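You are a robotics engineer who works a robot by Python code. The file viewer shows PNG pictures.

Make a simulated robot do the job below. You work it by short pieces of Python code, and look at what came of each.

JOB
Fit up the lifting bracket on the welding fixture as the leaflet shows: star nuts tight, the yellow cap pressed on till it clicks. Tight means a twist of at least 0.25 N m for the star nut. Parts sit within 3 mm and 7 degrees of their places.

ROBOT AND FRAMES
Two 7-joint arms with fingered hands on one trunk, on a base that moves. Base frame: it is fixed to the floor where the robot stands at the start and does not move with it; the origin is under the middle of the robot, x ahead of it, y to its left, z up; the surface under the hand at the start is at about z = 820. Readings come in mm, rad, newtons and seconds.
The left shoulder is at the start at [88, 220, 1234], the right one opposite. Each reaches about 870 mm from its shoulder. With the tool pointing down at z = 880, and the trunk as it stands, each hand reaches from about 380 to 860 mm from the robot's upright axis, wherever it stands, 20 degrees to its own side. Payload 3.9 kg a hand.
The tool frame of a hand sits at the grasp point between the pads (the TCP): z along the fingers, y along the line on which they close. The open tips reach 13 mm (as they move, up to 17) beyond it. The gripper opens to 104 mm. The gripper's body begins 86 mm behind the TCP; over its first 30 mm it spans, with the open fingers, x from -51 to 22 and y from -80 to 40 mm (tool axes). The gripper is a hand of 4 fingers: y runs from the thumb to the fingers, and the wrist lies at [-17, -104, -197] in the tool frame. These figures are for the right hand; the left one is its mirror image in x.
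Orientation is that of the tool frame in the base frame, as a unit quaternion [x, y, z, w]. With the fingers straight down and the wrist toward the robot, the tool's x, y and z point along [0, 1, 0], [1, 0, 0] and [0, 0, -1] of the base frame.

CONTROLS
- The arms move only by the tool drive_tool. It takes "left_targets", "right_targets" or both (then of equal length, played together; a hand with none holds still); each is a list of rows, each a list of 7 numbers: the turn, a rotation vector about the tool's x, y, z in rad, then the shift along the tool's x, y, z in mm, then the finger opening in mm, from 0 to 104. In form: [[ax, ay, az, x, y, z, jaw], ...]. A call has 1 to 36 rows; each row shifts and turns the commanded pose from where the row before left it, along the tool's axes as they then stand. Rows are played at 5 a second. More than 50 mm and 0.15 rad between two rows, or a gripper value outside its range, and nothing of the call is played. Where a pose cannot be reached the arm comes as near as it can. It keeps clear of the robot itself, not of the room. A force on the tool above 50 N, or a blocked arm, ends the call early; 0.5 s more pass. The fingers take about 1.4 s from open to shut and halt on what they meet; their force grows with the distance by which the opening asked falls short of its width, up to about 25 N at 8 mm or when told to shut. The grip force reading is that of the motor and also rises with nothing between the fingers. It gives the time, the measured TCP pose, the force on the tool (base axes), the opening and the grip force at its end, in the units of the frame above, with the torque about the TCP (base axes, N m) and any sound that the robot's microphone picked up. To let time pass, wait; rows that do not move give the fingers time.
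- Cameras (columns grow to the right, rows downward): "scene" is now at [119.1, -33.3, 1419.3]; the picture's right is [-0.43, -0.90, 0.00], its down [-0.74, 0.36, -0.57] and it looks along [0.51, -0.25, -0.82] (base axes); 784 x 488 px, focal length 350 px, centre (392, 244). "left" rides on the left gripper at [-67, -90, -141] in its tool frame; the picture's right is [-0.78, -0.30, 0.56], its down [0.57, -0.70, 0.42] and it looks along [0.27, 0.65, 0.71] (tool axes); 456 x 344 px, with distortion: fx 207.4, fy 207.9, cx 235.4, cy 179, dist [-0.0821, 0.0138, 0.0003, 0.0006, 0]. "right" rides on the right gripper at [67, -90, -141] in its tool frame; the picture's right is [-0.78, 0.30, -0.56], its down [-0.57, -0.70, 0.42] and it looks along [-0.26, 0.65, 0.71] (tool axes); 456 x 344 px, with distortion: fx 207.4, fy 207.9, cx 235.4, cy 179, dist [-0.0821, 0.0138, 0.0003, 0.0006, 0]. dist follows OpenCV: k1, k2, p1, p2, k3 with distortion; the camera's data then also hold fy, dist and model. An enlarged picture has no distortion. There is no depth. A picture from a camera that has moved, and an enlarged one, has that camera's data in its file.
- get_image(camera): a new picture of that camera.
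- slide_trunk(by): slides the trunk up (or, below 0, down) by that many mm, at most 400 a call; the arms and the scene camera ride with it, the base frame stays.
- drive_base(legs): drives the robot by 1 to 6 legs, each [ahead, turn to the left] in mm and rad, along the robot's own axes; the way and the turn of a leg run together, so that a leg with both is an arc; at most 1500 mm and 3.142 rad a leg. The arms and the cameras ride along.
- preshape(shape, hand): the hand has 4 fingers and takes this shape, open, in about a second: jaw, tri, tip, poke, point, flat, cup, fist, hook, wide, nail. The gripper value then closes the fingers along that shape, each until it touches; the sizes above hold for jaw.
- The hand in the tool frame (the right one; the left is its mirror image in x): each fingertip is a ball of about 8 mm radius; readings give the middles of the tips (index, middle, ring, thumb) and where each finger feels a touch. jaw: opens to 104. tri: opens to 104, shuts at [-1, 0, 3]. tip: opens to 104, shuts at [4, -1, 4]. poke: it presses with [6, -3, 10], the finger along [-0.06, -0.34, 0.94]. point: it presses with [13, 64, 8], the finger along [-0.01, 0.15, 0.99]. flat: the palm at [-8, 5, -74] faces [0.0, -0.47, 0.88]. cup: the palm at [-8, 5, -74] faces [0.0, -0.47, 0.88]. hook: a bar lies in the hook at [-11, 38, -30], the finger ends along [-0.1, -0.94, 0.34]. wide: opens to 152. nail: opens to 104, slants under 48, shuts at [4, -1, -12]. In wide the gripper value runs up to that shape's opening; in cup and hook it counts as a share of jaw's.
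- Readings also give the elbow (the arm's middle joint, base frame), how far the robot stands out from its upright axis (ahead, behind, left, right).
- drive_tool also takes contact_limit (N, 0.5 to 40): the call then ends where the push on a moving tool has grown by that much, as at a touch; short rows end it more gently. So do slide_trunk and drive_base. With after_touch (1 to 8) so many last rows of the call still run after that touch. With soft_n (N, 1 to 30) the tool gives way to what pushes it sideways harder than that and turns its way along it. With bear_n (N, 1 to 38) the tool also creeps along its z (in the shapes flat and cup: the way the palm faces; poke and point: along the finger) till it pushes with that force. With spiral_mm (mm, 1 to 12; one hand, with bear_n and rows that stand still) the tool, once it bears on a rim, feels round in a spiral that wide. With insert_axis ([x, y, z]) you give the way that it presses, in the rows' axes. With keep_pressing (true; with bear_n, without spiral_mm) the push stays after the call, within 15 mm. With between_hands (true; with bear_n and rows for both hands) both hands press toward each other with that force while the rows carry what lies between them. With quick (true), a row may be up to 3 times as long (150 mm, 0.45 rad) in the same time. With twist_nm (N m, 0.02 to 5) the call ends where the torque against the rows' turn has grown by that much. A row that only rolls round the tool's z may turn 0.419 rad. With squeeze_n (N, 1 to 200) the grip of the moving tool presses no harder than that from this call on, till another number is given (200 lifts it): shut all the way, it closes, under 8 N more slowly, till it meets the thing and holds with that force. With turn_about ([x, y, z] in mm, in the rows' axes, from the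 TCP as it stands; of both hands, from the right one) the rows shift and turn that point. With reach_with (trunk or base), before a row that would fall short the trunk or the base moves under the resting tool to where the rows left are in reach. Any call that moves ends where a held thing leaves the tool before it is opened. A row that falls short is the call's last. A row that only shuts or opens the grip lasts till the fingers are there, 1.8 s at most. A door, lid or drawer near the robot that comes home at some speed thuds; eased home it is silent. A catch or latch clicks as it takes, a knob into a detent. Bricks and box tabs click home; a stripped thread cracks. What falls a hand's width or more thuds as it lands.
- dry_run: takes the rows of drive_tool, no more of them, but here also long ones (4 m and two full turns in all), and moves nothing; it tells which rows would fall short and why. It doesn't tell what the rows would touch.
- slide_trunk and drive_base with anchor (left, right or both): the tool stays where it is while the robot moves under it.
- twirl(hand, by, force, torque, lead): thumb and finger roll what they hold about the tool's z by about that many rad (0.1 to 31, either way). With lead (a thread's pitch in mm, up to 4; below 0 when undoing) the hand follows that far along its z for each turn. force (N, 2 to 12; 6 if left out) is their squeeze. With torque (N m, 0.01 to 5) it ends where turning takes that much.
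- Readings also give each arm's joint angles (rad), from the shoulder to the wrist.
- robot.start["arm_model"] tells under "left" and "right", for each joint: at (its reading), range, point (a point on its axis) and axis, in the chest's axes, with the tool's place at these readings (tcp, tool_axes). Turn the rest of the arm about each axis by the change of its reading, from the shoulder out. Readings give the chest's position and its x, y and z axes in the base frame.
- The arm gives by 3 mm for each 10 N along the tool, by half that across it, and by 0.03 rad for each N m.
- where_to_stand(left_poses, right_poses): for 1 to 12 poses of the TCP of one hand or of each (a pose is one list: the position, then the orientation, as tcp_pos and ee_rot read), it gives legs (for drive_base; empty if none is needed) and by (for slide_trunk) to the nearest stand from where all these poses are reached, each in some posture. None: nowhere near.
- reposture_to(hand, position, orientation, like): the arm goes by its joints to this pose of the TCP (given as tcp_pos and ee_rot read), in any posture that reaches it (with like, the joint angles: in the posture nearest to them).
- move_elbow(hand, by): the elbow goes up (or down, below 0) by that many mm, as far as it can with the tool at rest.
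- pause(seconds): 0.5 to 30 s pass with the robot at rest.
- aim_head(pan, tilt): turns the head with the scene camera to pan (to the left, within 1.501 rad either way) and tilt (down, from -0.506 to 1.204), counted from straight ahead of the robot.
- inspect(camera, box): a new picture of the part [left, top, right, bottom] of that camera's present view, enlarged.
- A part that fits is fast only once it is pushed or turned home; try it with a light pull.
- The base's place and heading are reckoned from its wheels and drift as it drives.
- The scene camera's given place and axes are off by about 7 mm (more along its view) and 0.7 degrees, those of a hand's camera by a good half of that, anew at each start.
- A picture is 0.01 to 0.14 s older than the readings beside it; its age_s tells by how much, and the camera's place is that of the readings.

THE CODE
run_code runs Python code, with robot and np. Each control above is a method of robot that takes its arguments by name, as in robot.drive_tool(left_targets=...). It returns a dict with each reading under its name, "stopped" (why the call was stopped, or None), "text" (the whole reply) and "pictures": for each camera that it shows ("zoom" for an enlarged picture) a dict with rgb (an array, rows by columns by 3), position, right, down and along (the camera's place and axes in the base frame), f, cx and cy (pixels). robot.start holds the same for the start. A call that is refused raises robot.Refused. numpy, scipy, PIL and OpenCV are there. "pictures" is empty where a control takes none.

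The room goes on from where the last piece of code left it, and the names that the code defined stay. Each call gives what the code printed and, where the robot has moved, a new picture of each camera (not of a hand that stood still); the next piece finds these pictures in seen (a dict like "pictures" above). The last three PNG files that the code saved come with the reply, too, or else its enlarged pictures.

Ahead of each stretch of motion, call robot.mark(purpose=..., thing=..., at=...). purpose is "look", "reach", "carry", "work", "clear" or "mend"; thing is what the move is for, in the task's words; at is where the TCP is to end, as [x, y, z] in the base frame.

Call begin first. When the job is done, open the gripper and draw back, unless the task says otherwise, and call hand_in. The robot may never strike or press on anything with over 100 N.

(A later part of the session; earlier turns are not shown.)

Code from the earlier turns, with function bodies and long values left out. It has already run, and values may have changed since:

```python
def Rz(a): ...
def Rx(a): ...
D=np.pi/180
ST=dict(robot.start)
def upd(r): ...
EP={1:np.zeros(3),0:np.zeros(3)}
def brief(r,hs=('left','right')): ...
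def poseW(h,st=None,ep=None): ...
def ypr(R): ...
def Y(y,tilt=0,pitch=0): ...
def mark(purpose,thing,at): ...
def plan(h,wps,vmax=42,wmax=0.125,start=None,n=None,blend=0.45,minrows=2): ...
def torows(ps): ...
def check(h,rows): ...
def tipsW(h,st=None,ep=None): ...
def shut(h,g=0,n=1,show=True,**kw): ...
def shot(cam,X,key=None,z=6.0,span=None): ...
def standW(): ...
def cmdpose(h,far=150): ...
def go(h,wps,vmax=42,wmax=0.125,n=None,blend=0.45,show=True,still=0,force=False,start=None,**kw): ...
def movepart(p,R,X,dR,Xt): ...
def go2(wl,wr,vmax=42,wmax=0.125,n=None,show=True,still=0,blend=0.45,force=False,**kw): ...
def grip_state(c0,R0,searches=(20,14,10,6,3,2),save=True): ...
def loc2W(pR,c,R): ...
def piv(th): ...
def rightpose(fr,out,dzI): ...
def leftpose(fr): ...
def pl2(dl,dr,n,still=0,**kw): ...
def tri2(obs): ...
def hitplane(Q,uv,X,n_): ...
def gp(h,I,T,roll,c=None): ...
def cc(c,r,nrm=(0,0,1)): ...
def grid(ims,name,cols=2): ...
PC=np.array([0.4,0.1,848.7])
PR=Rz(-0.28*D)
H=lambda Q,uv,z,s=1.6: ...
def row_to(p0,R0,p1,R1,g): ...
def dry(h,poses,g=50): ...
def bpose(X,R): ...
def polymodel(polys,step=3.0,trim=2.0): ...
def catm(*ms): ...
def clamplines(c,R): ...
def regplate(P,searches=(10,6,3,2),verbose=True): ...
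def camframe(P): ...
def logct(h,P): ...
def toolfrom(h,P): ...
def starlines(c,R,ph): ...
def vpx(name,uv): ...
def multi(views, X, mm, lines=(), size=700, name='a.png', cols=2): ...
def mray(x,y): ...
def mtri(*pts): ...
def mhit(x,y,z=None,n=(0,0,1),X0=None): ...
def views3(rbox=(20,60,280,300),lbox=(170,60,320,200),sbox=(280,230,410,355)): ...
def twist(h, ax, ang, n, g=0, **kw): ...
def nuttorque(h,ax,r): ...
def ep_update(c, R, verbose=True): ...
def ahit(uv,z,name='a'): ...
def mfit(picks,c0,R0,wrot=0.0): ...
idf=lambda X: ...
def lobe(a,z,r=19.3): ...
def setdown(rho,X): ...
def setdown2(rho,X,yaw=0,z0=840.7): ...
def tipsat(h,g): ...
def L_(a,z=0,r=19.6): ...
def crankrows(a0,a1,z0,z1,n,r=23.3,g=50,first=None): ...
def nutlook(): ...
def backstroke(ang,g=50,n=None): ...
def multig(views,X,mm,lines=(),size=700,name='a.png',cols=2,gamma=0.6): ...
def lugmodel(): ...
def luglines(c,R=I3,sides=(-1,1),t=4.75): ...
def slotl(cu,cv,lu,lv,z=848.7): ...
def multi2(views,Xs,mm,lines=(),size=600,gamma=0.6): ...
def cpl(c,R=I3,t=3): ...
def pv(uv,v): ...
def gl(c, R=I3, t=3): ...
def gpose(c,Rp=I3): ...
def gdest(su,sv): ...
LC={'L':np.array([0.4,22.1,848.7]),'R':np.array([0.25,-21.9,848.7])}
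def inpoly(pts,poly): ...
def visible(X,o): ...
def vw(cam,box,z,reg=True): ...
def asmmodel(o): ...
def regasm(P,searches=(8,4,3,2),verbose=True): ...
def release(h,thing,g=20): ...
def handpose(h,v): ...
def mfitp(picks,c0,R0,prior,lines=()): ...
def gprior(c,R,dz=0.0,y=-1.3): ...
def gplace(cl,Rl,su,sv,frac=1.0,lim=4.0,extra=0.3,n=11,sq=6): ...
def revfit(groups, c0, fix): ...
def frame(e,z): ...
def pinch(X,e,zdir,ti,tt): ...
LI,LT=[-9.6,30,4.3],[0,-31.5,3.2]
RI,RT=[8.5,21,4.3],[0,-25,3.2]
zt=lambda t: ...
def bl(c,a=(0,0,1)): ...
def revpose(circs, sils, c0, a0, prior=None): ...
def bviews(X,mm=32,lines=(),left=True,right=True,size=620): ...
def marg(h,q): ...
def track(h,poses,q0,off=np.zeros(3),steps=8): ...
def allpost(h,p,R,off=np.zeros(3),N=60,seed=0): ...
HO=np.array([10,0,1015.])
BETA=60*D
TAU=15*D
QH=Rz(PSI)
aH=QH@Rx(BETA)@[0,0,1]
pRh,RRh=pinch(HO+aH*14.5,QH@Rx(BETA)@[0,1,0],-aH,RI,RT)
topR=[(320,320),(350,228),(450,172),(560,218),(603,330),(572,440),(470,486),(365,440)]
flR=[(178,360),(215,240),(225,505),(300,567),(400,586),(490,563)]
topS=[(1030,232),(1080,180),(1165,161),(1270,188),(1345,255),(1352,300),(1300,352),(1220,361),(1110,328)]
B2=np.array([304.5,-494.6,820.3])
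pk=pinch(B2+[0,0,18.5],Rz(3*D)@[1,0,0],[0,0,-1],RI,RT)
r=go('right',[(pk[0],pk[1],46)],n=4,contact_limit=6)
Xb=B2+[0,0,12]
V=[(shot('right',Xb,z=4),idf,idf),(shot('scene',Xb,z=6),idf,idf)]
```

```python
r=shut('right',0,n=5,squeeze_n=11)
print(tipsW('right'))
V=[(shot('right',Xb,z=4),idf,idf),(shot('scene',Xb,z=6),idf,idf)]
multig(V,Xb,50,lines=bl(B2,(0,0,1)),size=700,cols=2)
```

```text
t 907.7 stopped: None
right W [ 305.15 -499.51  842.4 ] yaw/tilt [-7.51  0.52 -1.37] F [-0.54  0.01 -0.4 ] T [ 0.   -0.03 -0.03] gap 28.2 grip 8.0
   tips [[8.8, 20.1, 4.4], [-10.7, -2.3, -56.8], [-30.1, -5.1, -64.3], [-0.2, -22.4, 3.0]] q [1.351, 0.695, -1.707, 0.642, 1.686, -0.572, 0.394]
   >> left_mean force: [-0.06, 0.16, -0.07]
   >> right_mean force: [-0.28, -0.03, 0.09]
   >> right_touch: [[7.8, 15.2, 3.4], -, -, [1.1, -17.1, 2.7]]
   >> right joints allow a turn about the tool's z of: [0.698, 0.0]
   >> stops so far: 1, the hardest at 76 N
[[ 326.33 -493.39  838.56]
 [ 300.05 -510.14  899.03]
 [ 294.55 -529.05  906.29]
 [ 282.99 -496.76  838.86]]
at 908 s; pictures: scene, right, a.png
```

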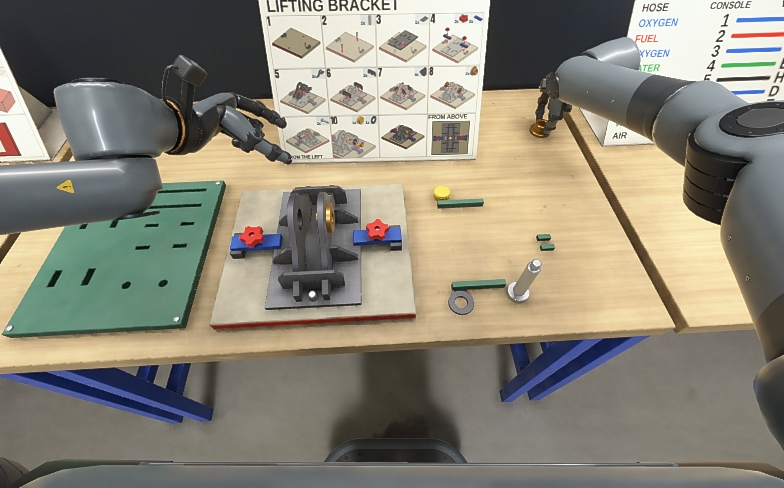

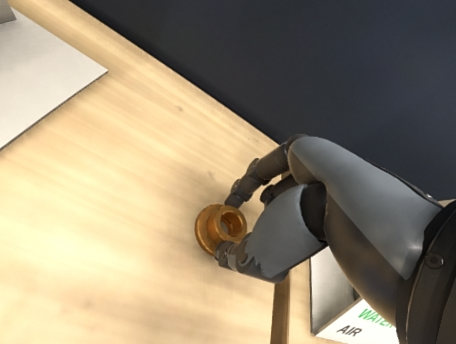

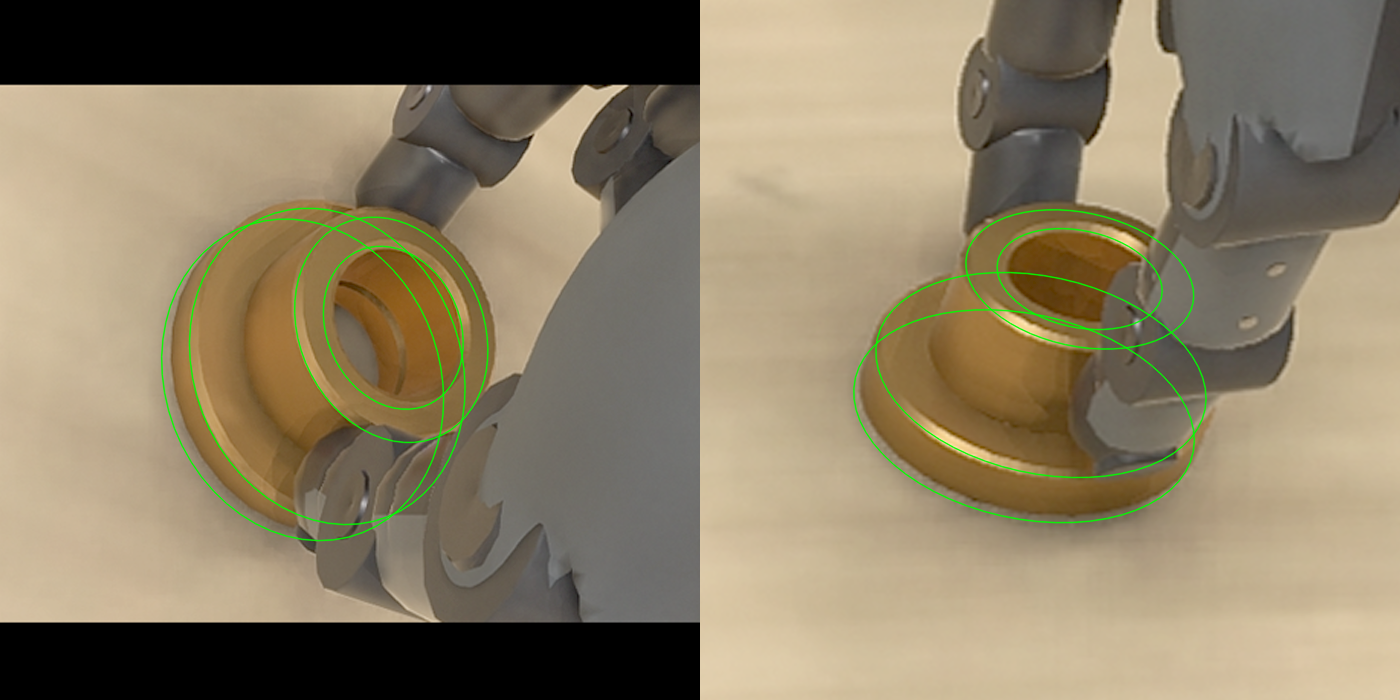

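```python
pr,Rr=poseW('right'); BIN=(Rr.T@(np.array([305.4,-495.2,820.3])-pr),Rr.T@[0,0,1.]); print(BIN,PC)
mark('carry','left bushing',pr+[-90,5,70])
r=upd(robot.slide_trunk(by=70)); brief(r,('right',))
v=vw('scene',[215,130,450,350],6)
assert not r['stopped'] and r['right_finger_gap']>24
r=upd(robot.drive_base(legs=[[-90,0]])); brief(r)
EP[4]=EP[3].copy(); EPOCH=4
print(standW())
v=vw('scene',[215,100,450,320],6)
```

```text
(array([ 4.11, -0.84, 22.12]), array([ 0.01,  0.02, -1.  ])) [  0.4   0.1 848.7]
t 909.2 stopped: None
right W [ 307.19 -499.26  910.6 ] yaw/tilt [-7.51  0.48 -1.22] F [-0.3  -0.33 -0.9 ] T [0.   0.   0.04] gap 27.2 grip 10.6
   tips [[8.8, 20.1, 4.4], [-11.0, -2.6, -58.5], [-29.5, -4.2, -64.1], [-0.2, -23.2, 3.4]] q [1.36, 0.7, -1.714, 0.653, 1.689, -0.574, 0.4]
   >> right_touch: [[7.8, 15.1, 4.2], -, -, [1.1, -17.2, 2.6]]
   >> stops so far: 1, the hardest at 76 N
n 408 inl 0.95 c [  2.26   0.24 846.79] ypr [ 0.1  -0.04  0.11]
t 910.9 stopped: None
left W [   5.76   43.27 1062.9 ] yaw/tilt [ 22.28 -44.23   7.71] F [ 0.   0.  -0.7] T [-0.02  0.02 -0.01] gap 70.9 grip 0.0
   tips [[-10.1, 39.9, 4.8], [11.4, -3.9, -45.4], [30.3, -6.3, -53.5], [-0.6, -42.3, 3.6]] q [1.477, 1.737, -1.794, 2.327, 0.651, -0.405, 2.217]
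right W [ 217.97 -494.5   910.  ] yaw/tilt [-7.51  0.38 -1.16] F [ 0.52 -0.23 -1.9 ] T [-0.    0.04 -0.03] gap 26.9 grip 10.7
   tips [[8.8, 20.1, 4.4], [-11.0, -2.6, -58.5], [-29.5, -4.2, -64.1], [-0.2, -23.2, 3.4]] q [1.36, 0.702, -1.716, 0.656, 1.688, -0.574, 0.403]
   >> right_touch: [[6.5, 14.5, 4.6], -, -, [0.9, -16.8, 3.5]]
   >> stops so far: 1, the hardest at 76 N
((np.float64(-568.0335734519725), np.float64(-104.3589705315101), np.float64(-0.05897596780423082)), np.float64(1219.4))
n 401 inl 0.92 c [  3.31   0.17 845.68] ypr [0.13 0.01 0.19]
at 911 s; pictures: scene, right, left, 7348_zoom.png, 7349_zoom.png, 7350_zoom.png
```

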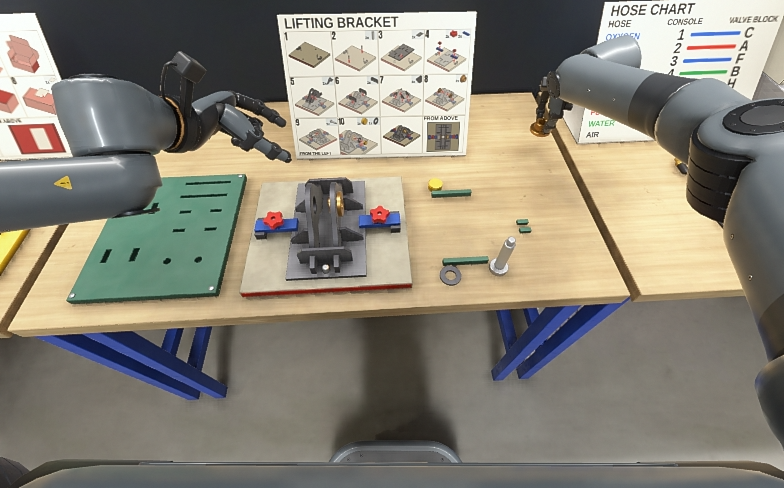

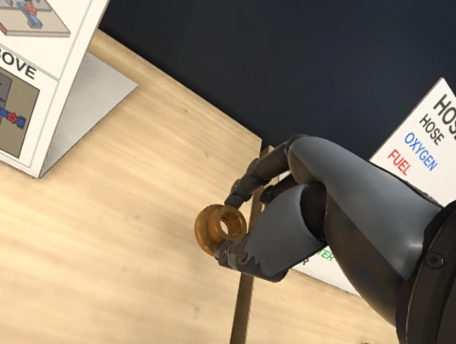

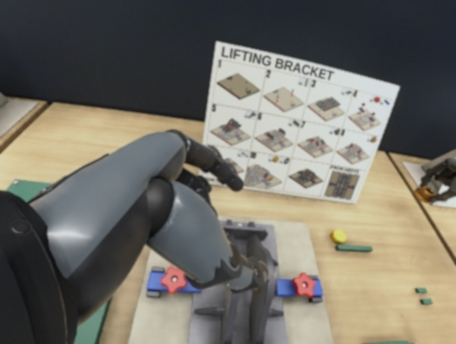

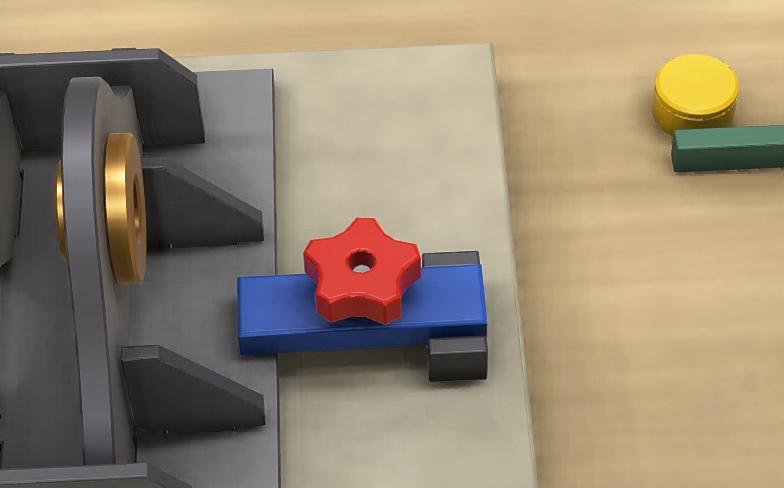

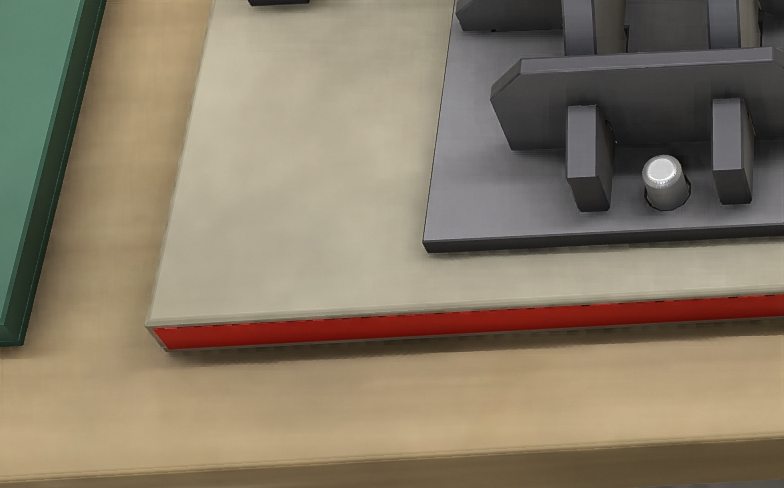

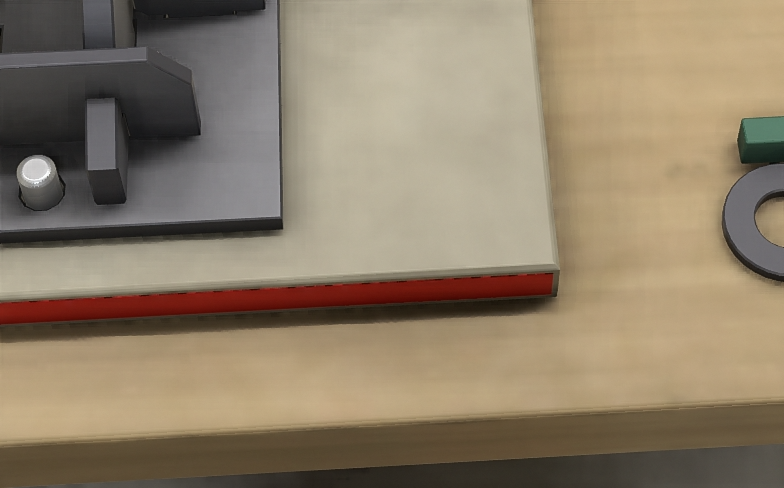

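```python
SB=[215,110,440,320]
def bviews(X,mm=32,lines=(),left=True,right=True,size=620,rbox=[40,0,300,210]):
    V=[vw('scene',SB,6)]
    if left:
        v=vw('left',[0,0,456,344],4); V.append((shot('left',v[2](np.array(X,float)),z=4),v[1],v[2])); globals()['LV']=v
    if right:
        v=vw('right',[0,0,456,344],4); V.append((shot('right',v[2](np.array(X,float)),z=4),v[1],v[2])); globals()['RV']=v
    multig(V,X,mm,lines=lines,size=size,cols=len(V),gamma=0.6); return V
pRh=HO-4*aH-RRh@BIN[0]; print(pRh)
wr=[(np.array([140,-400,965.]),Y(25,0,-8),0),(np.array([50,-170,1025.]),Y(85,7,-48),0),(pRh+aH*35,RRh,0),(pRh,RRh,0)]
rows=torows(plan('right',wr,vmax=36,wmax=0.11,start=cmdpose('right'))); print(len(rows),check('right',rows)[1][:600])
mark('carry','left bushing',pRh)
r=go('right',wr,vmax=36,wmax=0.11)
V=[(shot(c_,HO,z=z_),idf,idf) for c_,z_ in (('scene',6),('left',4),('right',4))]
multig(V,HO,48,lines=bl(HO-4*aH,aH),size=640,cols=3)
```

```text
[  16.89  -14.94 1023.68]
23 every row is in reach
right fingertips at the last pose, as now bent (base frame): [[490.0, -233.0, 1040.0], [492.0, -302.0, 1048.0], [509.0, -313.0, 1046.0], [486.0, -255.0, 1002.0]]
t 915.9 stopped: None
right W [  15.83  -14.24 1022.9 ] yaw/tilt [ 94.69   9.18 -60.65] F [ 0.11 -0.28 -1.7 ] T [-0.01  0.02  0.01] gap 26.2 grip 11.2
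   tips [[9.5, 19.1, 3.9], [-11.0, -2.6, -58.5], [-29.5, -4.2, -64.1], [-0.2, -23.2, 3.4]] q [0.89, 0.349, -0.599, 1.087, 2.429, -1.119, -1.354]
   >> right_touch: [[6.4, 15.1, 3.2], -, -, [1.9, -16.8, 3.3]]
   >> right joints allow a turn about the tool's z of: [3.84, -0.524]
   >> stops so far: 1, the hardest at 76 N
at 916 s; pictures: scene, right, a.png
```

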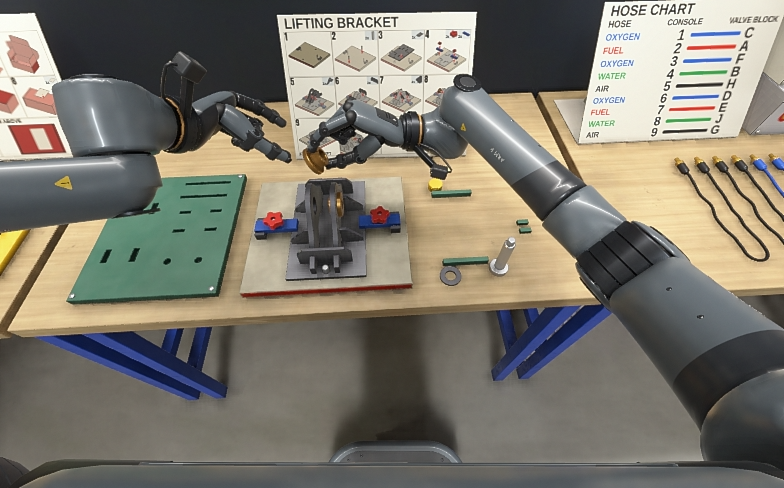

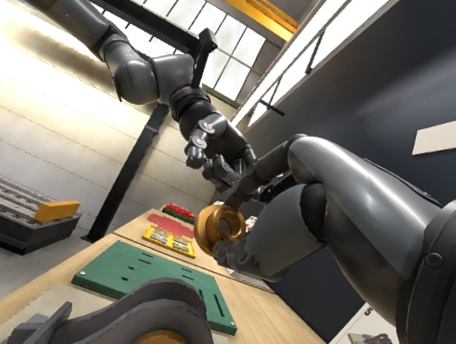

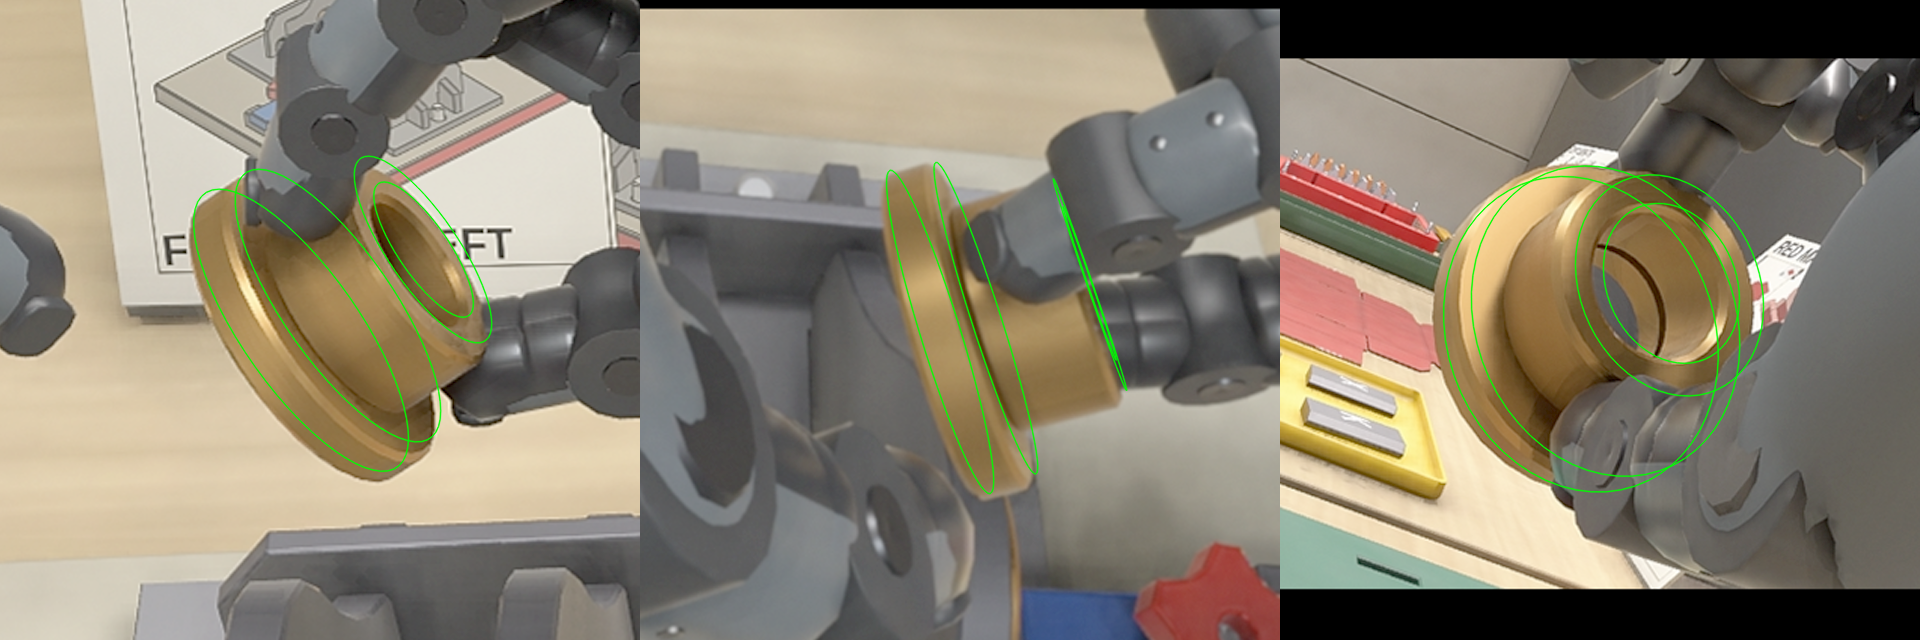

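```python
HA=HO+[-0.9,0.5,-0.8]
pLh,RLh=pinch(HA,QH@[1,0,0],QH@zt(np.pi/2-BETA+TAU),LI,LT)
mark('reach','left bushing',pLh)
r=go('left',[(pLh,RLh,66)],vmax=12,contact_limit=4)
print(tipsW('left'),(tipsW('left')[[0,3]]-HA)@np.array([QH@[1,0,0],QH@Rx(BETA)@[0,1,0],aH]).T)
V=[(shot(c_,HO,z=z_),idf,idf) for c_,z_ in (('scene',6),('left',3),('right',3))]
multig(V,HO,58,lines=bl(HA-4*aH,aH),size=640,cols=3)
```

```text
t 919.5 stopped: None
left W [   7.19    6.87 1014.  ] yaw/tilt [ 22.13 -44.32   7.73] F [-1.07  0.55 -0.7 ] T [-0.    0.01 -0.01] gap 68.7 grip 0.0
   tips [[-10.1, 39.9, 4.8], [11.2, -4.2, -44.6], [30.0, -6.9, -53.0], [-0.6, -42.3, 3.6]] q [1.279, 1.559, -1.71, 2.238, 0.328, -0.45, 2.482]
   >> right_touch: [[7.1, 15.4, 3.8], -, -, [1.2, -17.3, 2.9]]
   >> left joints allow a turn about the tool's z of: [6.283, -2.443]
   >> stops so far: 1, the hardest at 76 N
[[  48.61    8.27 1013.81]
 [  -5.9    43.95 1038.2 ]
 [ -14.68   61.45 1031.28]
 [ -32.48   -8.13 1015.94]] [[ 40.26   0.06  -0.88]
 [-42.45   0.87   1.97]]
at 920 s; pictures: scene, left, a.png
```

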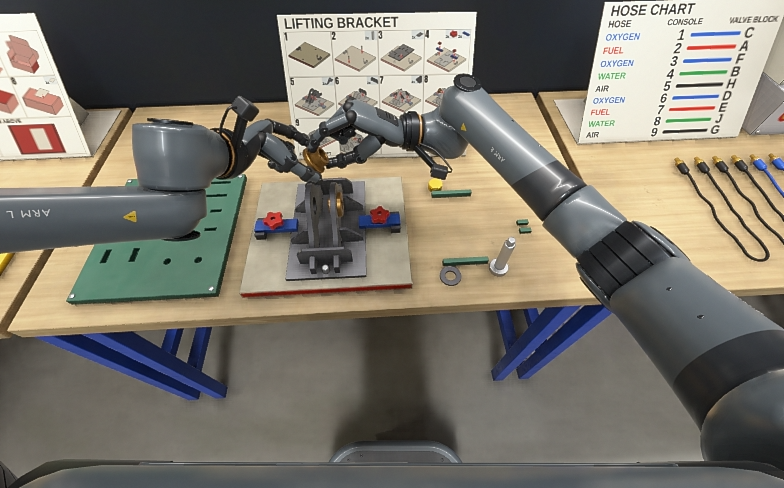

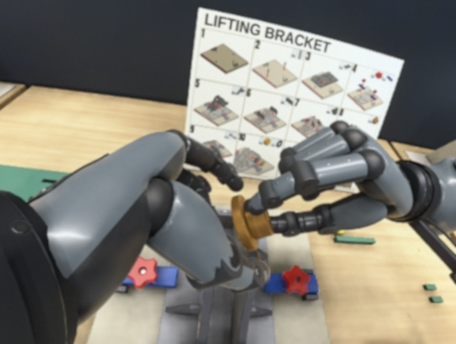

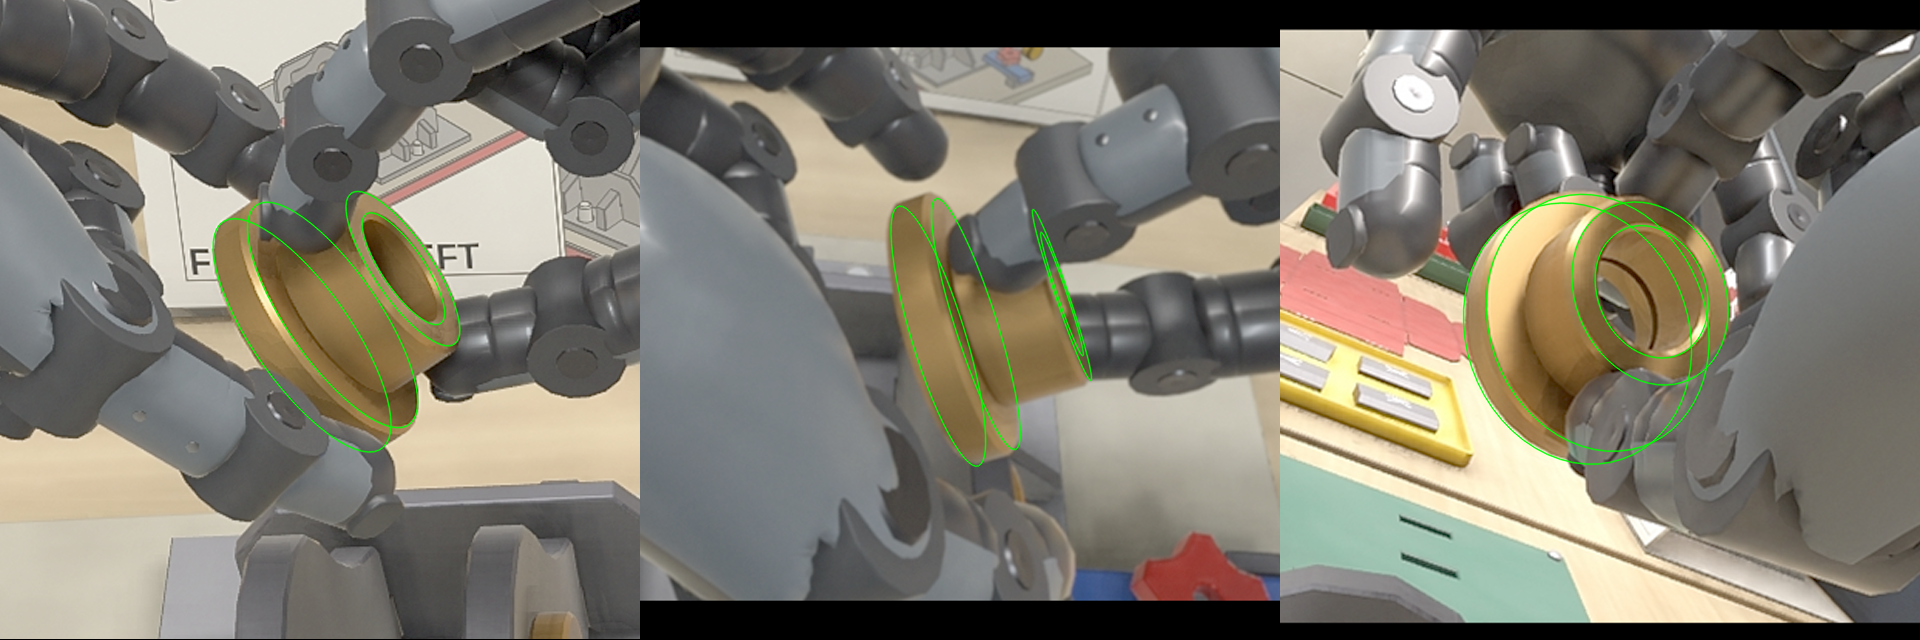

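```python
r=shut('left',0,n=5,squeeze_n=16)
FH=np.array([QH@[1,0,0],QH@Rx(BETA)@[0,1,0],aH]).T
print((tipsW('left')[[0,3]]-HA)@FH, ST['right_force'])
V=[(shot(c_,HO,z=z_),idf,idf) for c_,z_ in (('scene',6),('left',3),('right',3))]
multig(V,HO,58,lines=bl(HA-4*aH,aH),size=640,cols=3)
```

```text
t 922.2 stopped: None
left W [   7.45    6.75 1013.9 ] yaw/tilt [ 22.26 -44.46   7.61] F [ 1.39 -0.54  0.4 ] T [-0.02  0.03  0.04] gap 39.9 grip 15.9
   tips [[-8.8, 26.2, 4.1], [10.4, -2.9, -54.1], [30.2, -5.7, -62.4], [1.1, -30.5, 3.3]] q [1.281, 1.559, -1.71, 2.236, 0.33, -0.452, 2.482]
   >> left_mean force: [0.72, -0.49, -0.05]
   >> left_touch: [[-7.5, 22.2, 3.5], -, -, [0.3, -24.2, 1.2]]
   >> right_mean force: [-0.67, 0.22, -1.5]
   >> right_touch: [[6.8, 15.5, 3.6], -, -, [0.7, -17.0, 3.1]]
   >> left joints allow a turn about the tool's z of: [6.283, -2.443]
   >> stops so far: 1, the hardest at 76 N
[[ 26.76   0.69  -0.23]
 [-30.79   0.16  -1.32]] [-1.7, 1.3, -1.2]
at 922 s; pictures: scene, left, a.png
```

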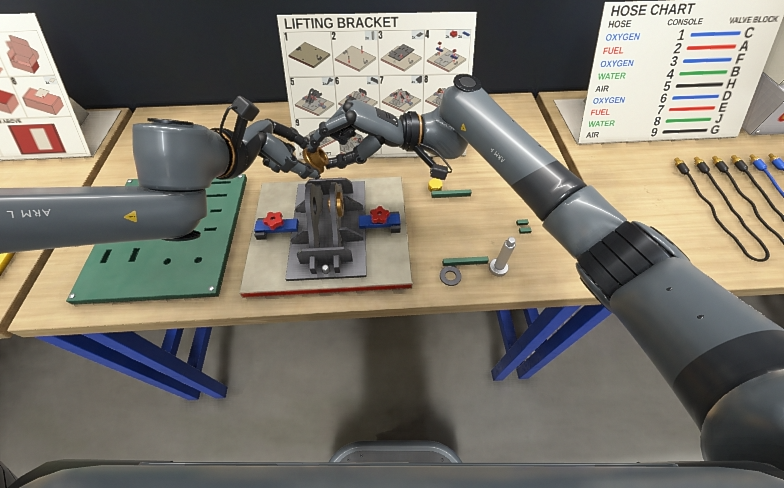

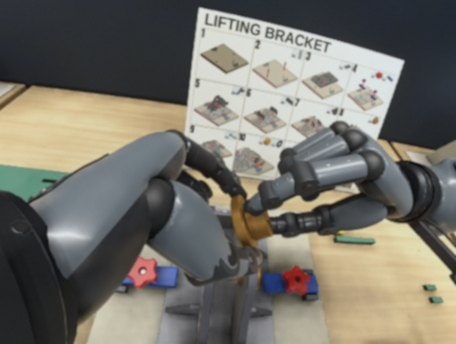

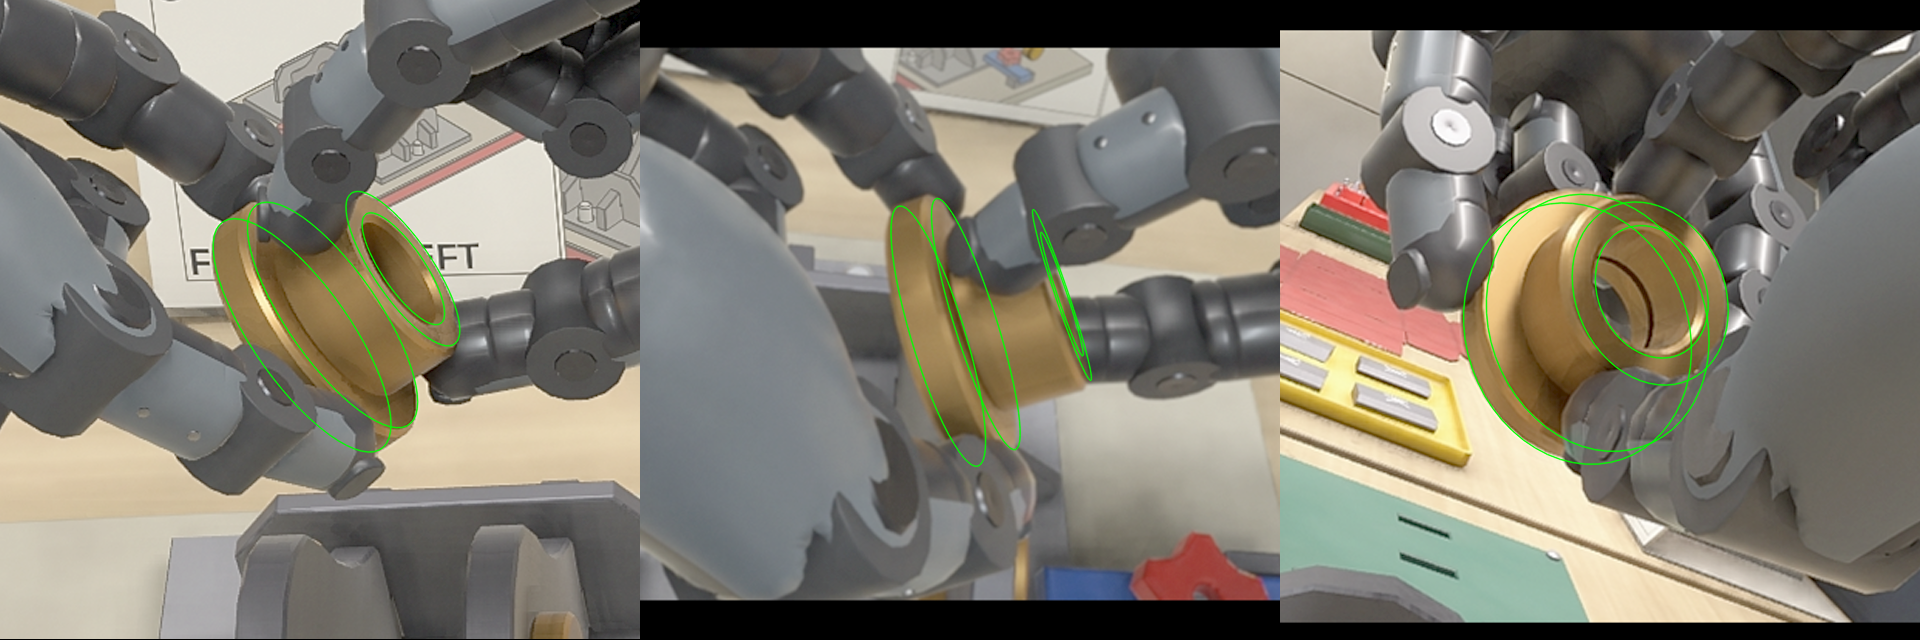

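```python
PIN=np.array([-108,-335,820.3]); HC=np.array([0.4,0,912.8])
pl,Rl=poseW('left'); tl=(tipsW('left')[[0,3]]-pl)@Rl
cB=HA-4*aH+QH@[-0.6,0,0]; BIN=(Rl.T@(cB-pl),Rl.T@aH); print(BIN)
RLi=frame([1,0,0],zt(TAU))@frame(np.array(LI)-LT,[0,0,1]).T
print(RLi@BIN[1],ypr(RLi))
pre=HC+[0,27+24+7,0]-RLi@BIN[0]
pRc,RRc=cmdpose('right')[:2]; pLc,RLc=cmdpose('left')[:2]
wl=[(pLc-aH*8,RLc,0),(np.array([pre[0],pre[1]+8,985.]),RLi,0),(pre+[0,3,25],RLi,0),(pre,RLi,0)]
wr=[(pRc+aH*55,RRc,50),(np.array([-50,-200,1030.]),Y(70,0,-25),46),(np.array([-110,-335,975.]),Y(45),42)]
mark('carry','left bushing',pre)
r=shut('right',50,n=1,show=False); print(r['stopped'],r['left_finger_gap'],r['left_force'],r['left_touch'] if 'left_touch' in r else None)
assert not r['stopped']
r=go2(wl,wr,vmax=30,wmax=0.11)
pl,Rl=poseW('left'); c=pl+Rl@BIN[0]; a_=Rl@BIN[1]; print(c,a_)
V=bviews(HC+[0,38,0],mm=45,right=False,lines=bl(c,a_)+[cc(HC+[0,27,0],17,(0,1,0))],size=760)
```

```text
(array([-0.88, -0.26,  3.31]), array([-0.95, -0.15,  0.26]))
[ 0. -1.  0.] [  9.19 -14.97   1.37]
None 39.8 [0.2, -0.8, 0.2] [[-9.0, 21.9, 3.6], None, None, [-1.0, -24.3, 3.1]]
t 927.7 stopped: None
left W [ -0.85  58.83 914.  ] yaw/tilt [  9.37 -15.09   1.33] F [-0.14 -0.48  0.3 ] T [ 0.02 -0.02  0.01] gap 39.8 grip 15.7
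   tips [[-8.8, 26.2, 4.1], [11.4, -2.4, -57.0], [29.8, -4.7, -63.7], [0.0, -30.5, 1.7]] q [1.389, 1.414, -1.925, 2.154, 0.471, -0.691, 1.993]
right W [-108.43 -336.11  975.1 ] yaw/tilt [45.23 -0.16  0.03] F [-0.3  -0.33  1.3 ] T [ 0.01  0.   -0.01] gap 42.9 grip 0.1
   tips [[8.8, 28.4, 3.9], [-10.2, -4.7, -46.5], [-29.6, -6.8, -54.0], [0.4, -30.1, 2.2]] q [0.74, 1.682, -0.962, 2.389, 1.407, -0.642, 0.143]
   >> left_touch: [[-7.3, 21.5, 3.7], -, -, [-0.8, -23.7, 2.5]]
   >> left joints allow a turn about the tool's z of: [6.283, -2.443]
   >> right joints allow a turn about the tool's z of: [2.443, -3.316]
   >> stops so far: 1, the hardest at 76 N
[ -0.91  57.09 911.04] [ 0.01 -1.    0.  ]
n 378 inl 0.89 c [  1.11   0.35 847.29] ypr [ 0.14 -0.12  0.14]
n 227 inl 0.94 c [ -0.13  -0.94 846.57] ypr [-0.12 -0.08 -0.33]
at 928 s; pictures: scene, right, left, a.png
```

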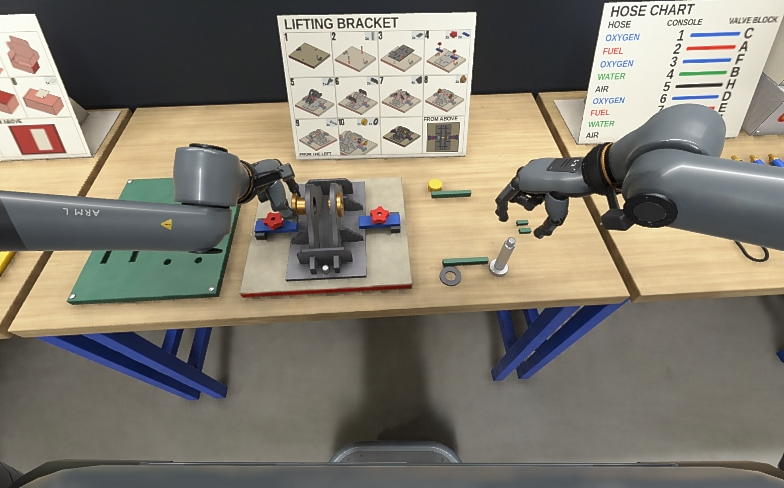

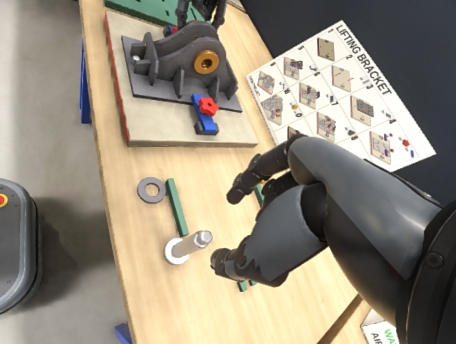

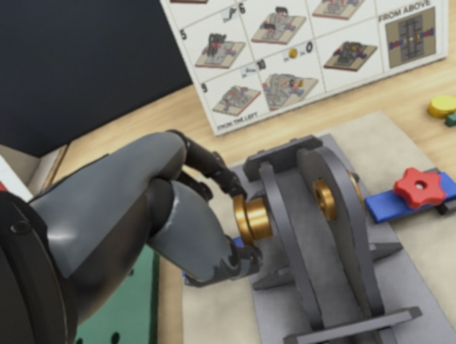

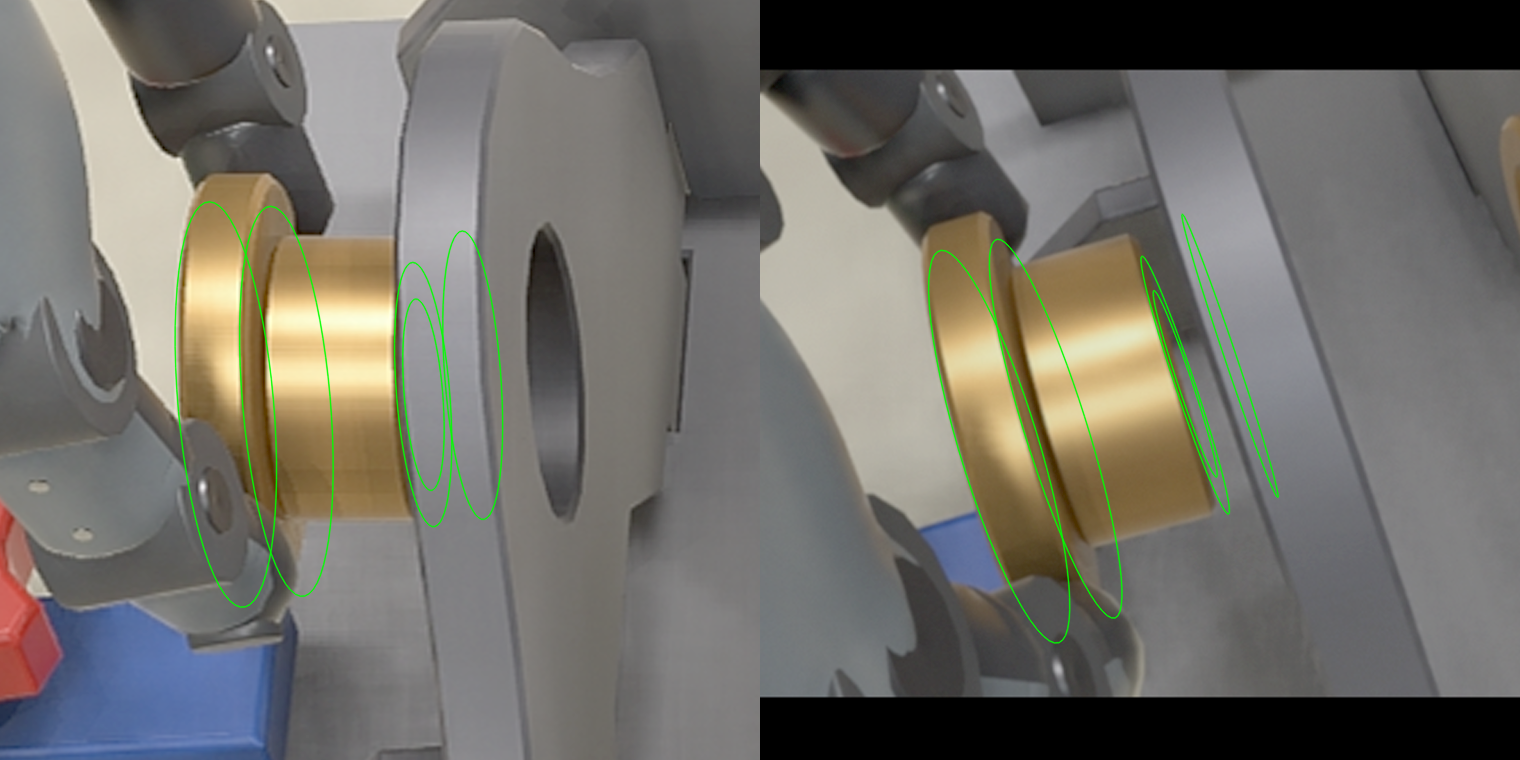

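```python
circs=[(23.9,0.9,[(205,177),(186,230),(179,300),(180,370),(186,420),(925,235),(927,300),(950,420),(985,540)]),(15.8,24,[(1140,250),(1172,370),(1214,498)])]
sils=[(16.4,[(290,236),(390,238),(320,520),(405,518),(1030,264),(1120,237),(1100,547),(1205,513)]),(24,[(230,173),(260,175),(945,221),(980,213)])]
tW=tipsW('left')[[0,3]]; print(tW,tW.mean(0))
for wgt in (0,0.3):
    cf,af=revpose(circs,sils,c,a_,prior=lambda c_,a2:[wgt*(c_[0]-c[0]),wgt*10*(a2[0]-a_[0]),wgt*5*a2[2]])
# hole on inner face of the left lug in scene view
print([mhit(x,y,n=(0,1,0),X0=(0,17.1,0)) for x,y in ((546,223),(568,521),(528,340),(584,400))])
multig(V,HC+[0,38,0],45,lines=bl(cf,af)+[cc(HC+[0,27,0],17,(0,1,0)),cc(HC+[0,17,0],17,(0,1,0))],size=760,cols=2)
```

```text
[[ 26.48  53.49 911.74]
 [-30.94  53.61 913.04]] [ -2.23  53.55 912.39]
c [ -0.1  57.5 914.9] a [ 0.01 -1.   -0.07] rms 0.25 max 0.60
c [ -0.2  57.5 915. ] a [ 0.01 -1.   -0.07] rms 0.26 max 0.59
[array([ 13.26,  17.1 , 924.65]), array([-12.99,  17.1 , 901.28]), array([ -8.15,  17.1 , 928.36]), array([  8.56,  17.1 , 898.03])]
at 928 s; pictures: a.png
```

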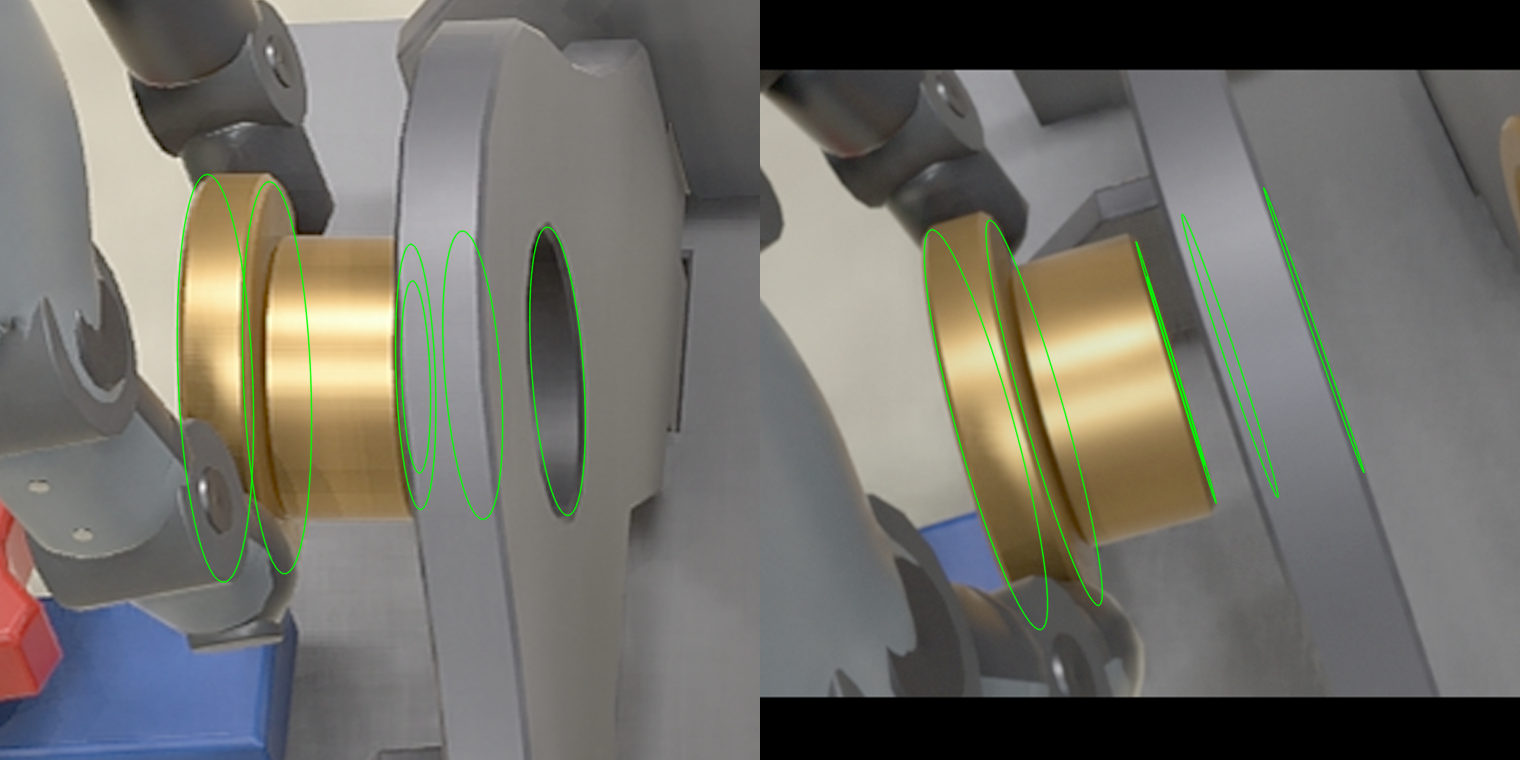

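```python
p,R=cmdpose('left')[:2]
tip=cf+24*af; X=p+(tip-(poseW('left')[0]+[0.3,0.9,1.6]))*1.0
dR=Rx(-3.6*D)
p1,R1=movepart(p,R,X,dR,X+[0.1,-3,-0.3])
mark('carry','left bushing',p1+[0,-14.5,0])
r=go('left',[(p1,R1,0)],n=3,show=False)
r=go('left',[(p1+[0,-14.5,0],R1,0)],n=9,contact_limit=2.5)
print(tipsW('left')[[0,3]])
V=bviews(HC+[0,30,0],mm=45,right=False,lines=bl(HC+[0,40,0],(0,-1,0))+luglines(LC['L'],PR,(-1,1),t=5),size=760)
```

```text
t 930.6 stopped: None
left W [  1.16  43.54 915.1 ] yaw/tilt [  9.51 -18.71   2.23] F [-0.32 -0.01 -0.1 ] T [ 0.05  0.04 -0.03] gap 39.8 grip 16.2
   tips [[-8.8, 26.2, 4.1], [11.4, -2.4, -57.0], [29.8, -4.7, -63.7], [0.0, -30.5, 1.7]] q [1.384, 1.393, -1.923, 2.138, 0.452, -0.644, 2.051]
   >> left_touch: [[-8.2, 22.6, 4.0], -, -, [-0.4, -24.0, 1.8]]
   >> left joints allow a turn about the tool's z of: [6.283, -2.443]
   >> stops so far: 1, the hardest at 76 N
[[ 28.47  38.   913.08]
 [-28.94  38.33 914.61]]
n 369 inl 0.95 c [  1.46   0.21 847.07] ypr [ 0.14 -0.2   0.35]
n 188 inl 0.95 c [  0.05  -1.68 847.75] ypr [-0.15  0.14 -0.01]
at 931 s; pictures: scene, left, a.png
```

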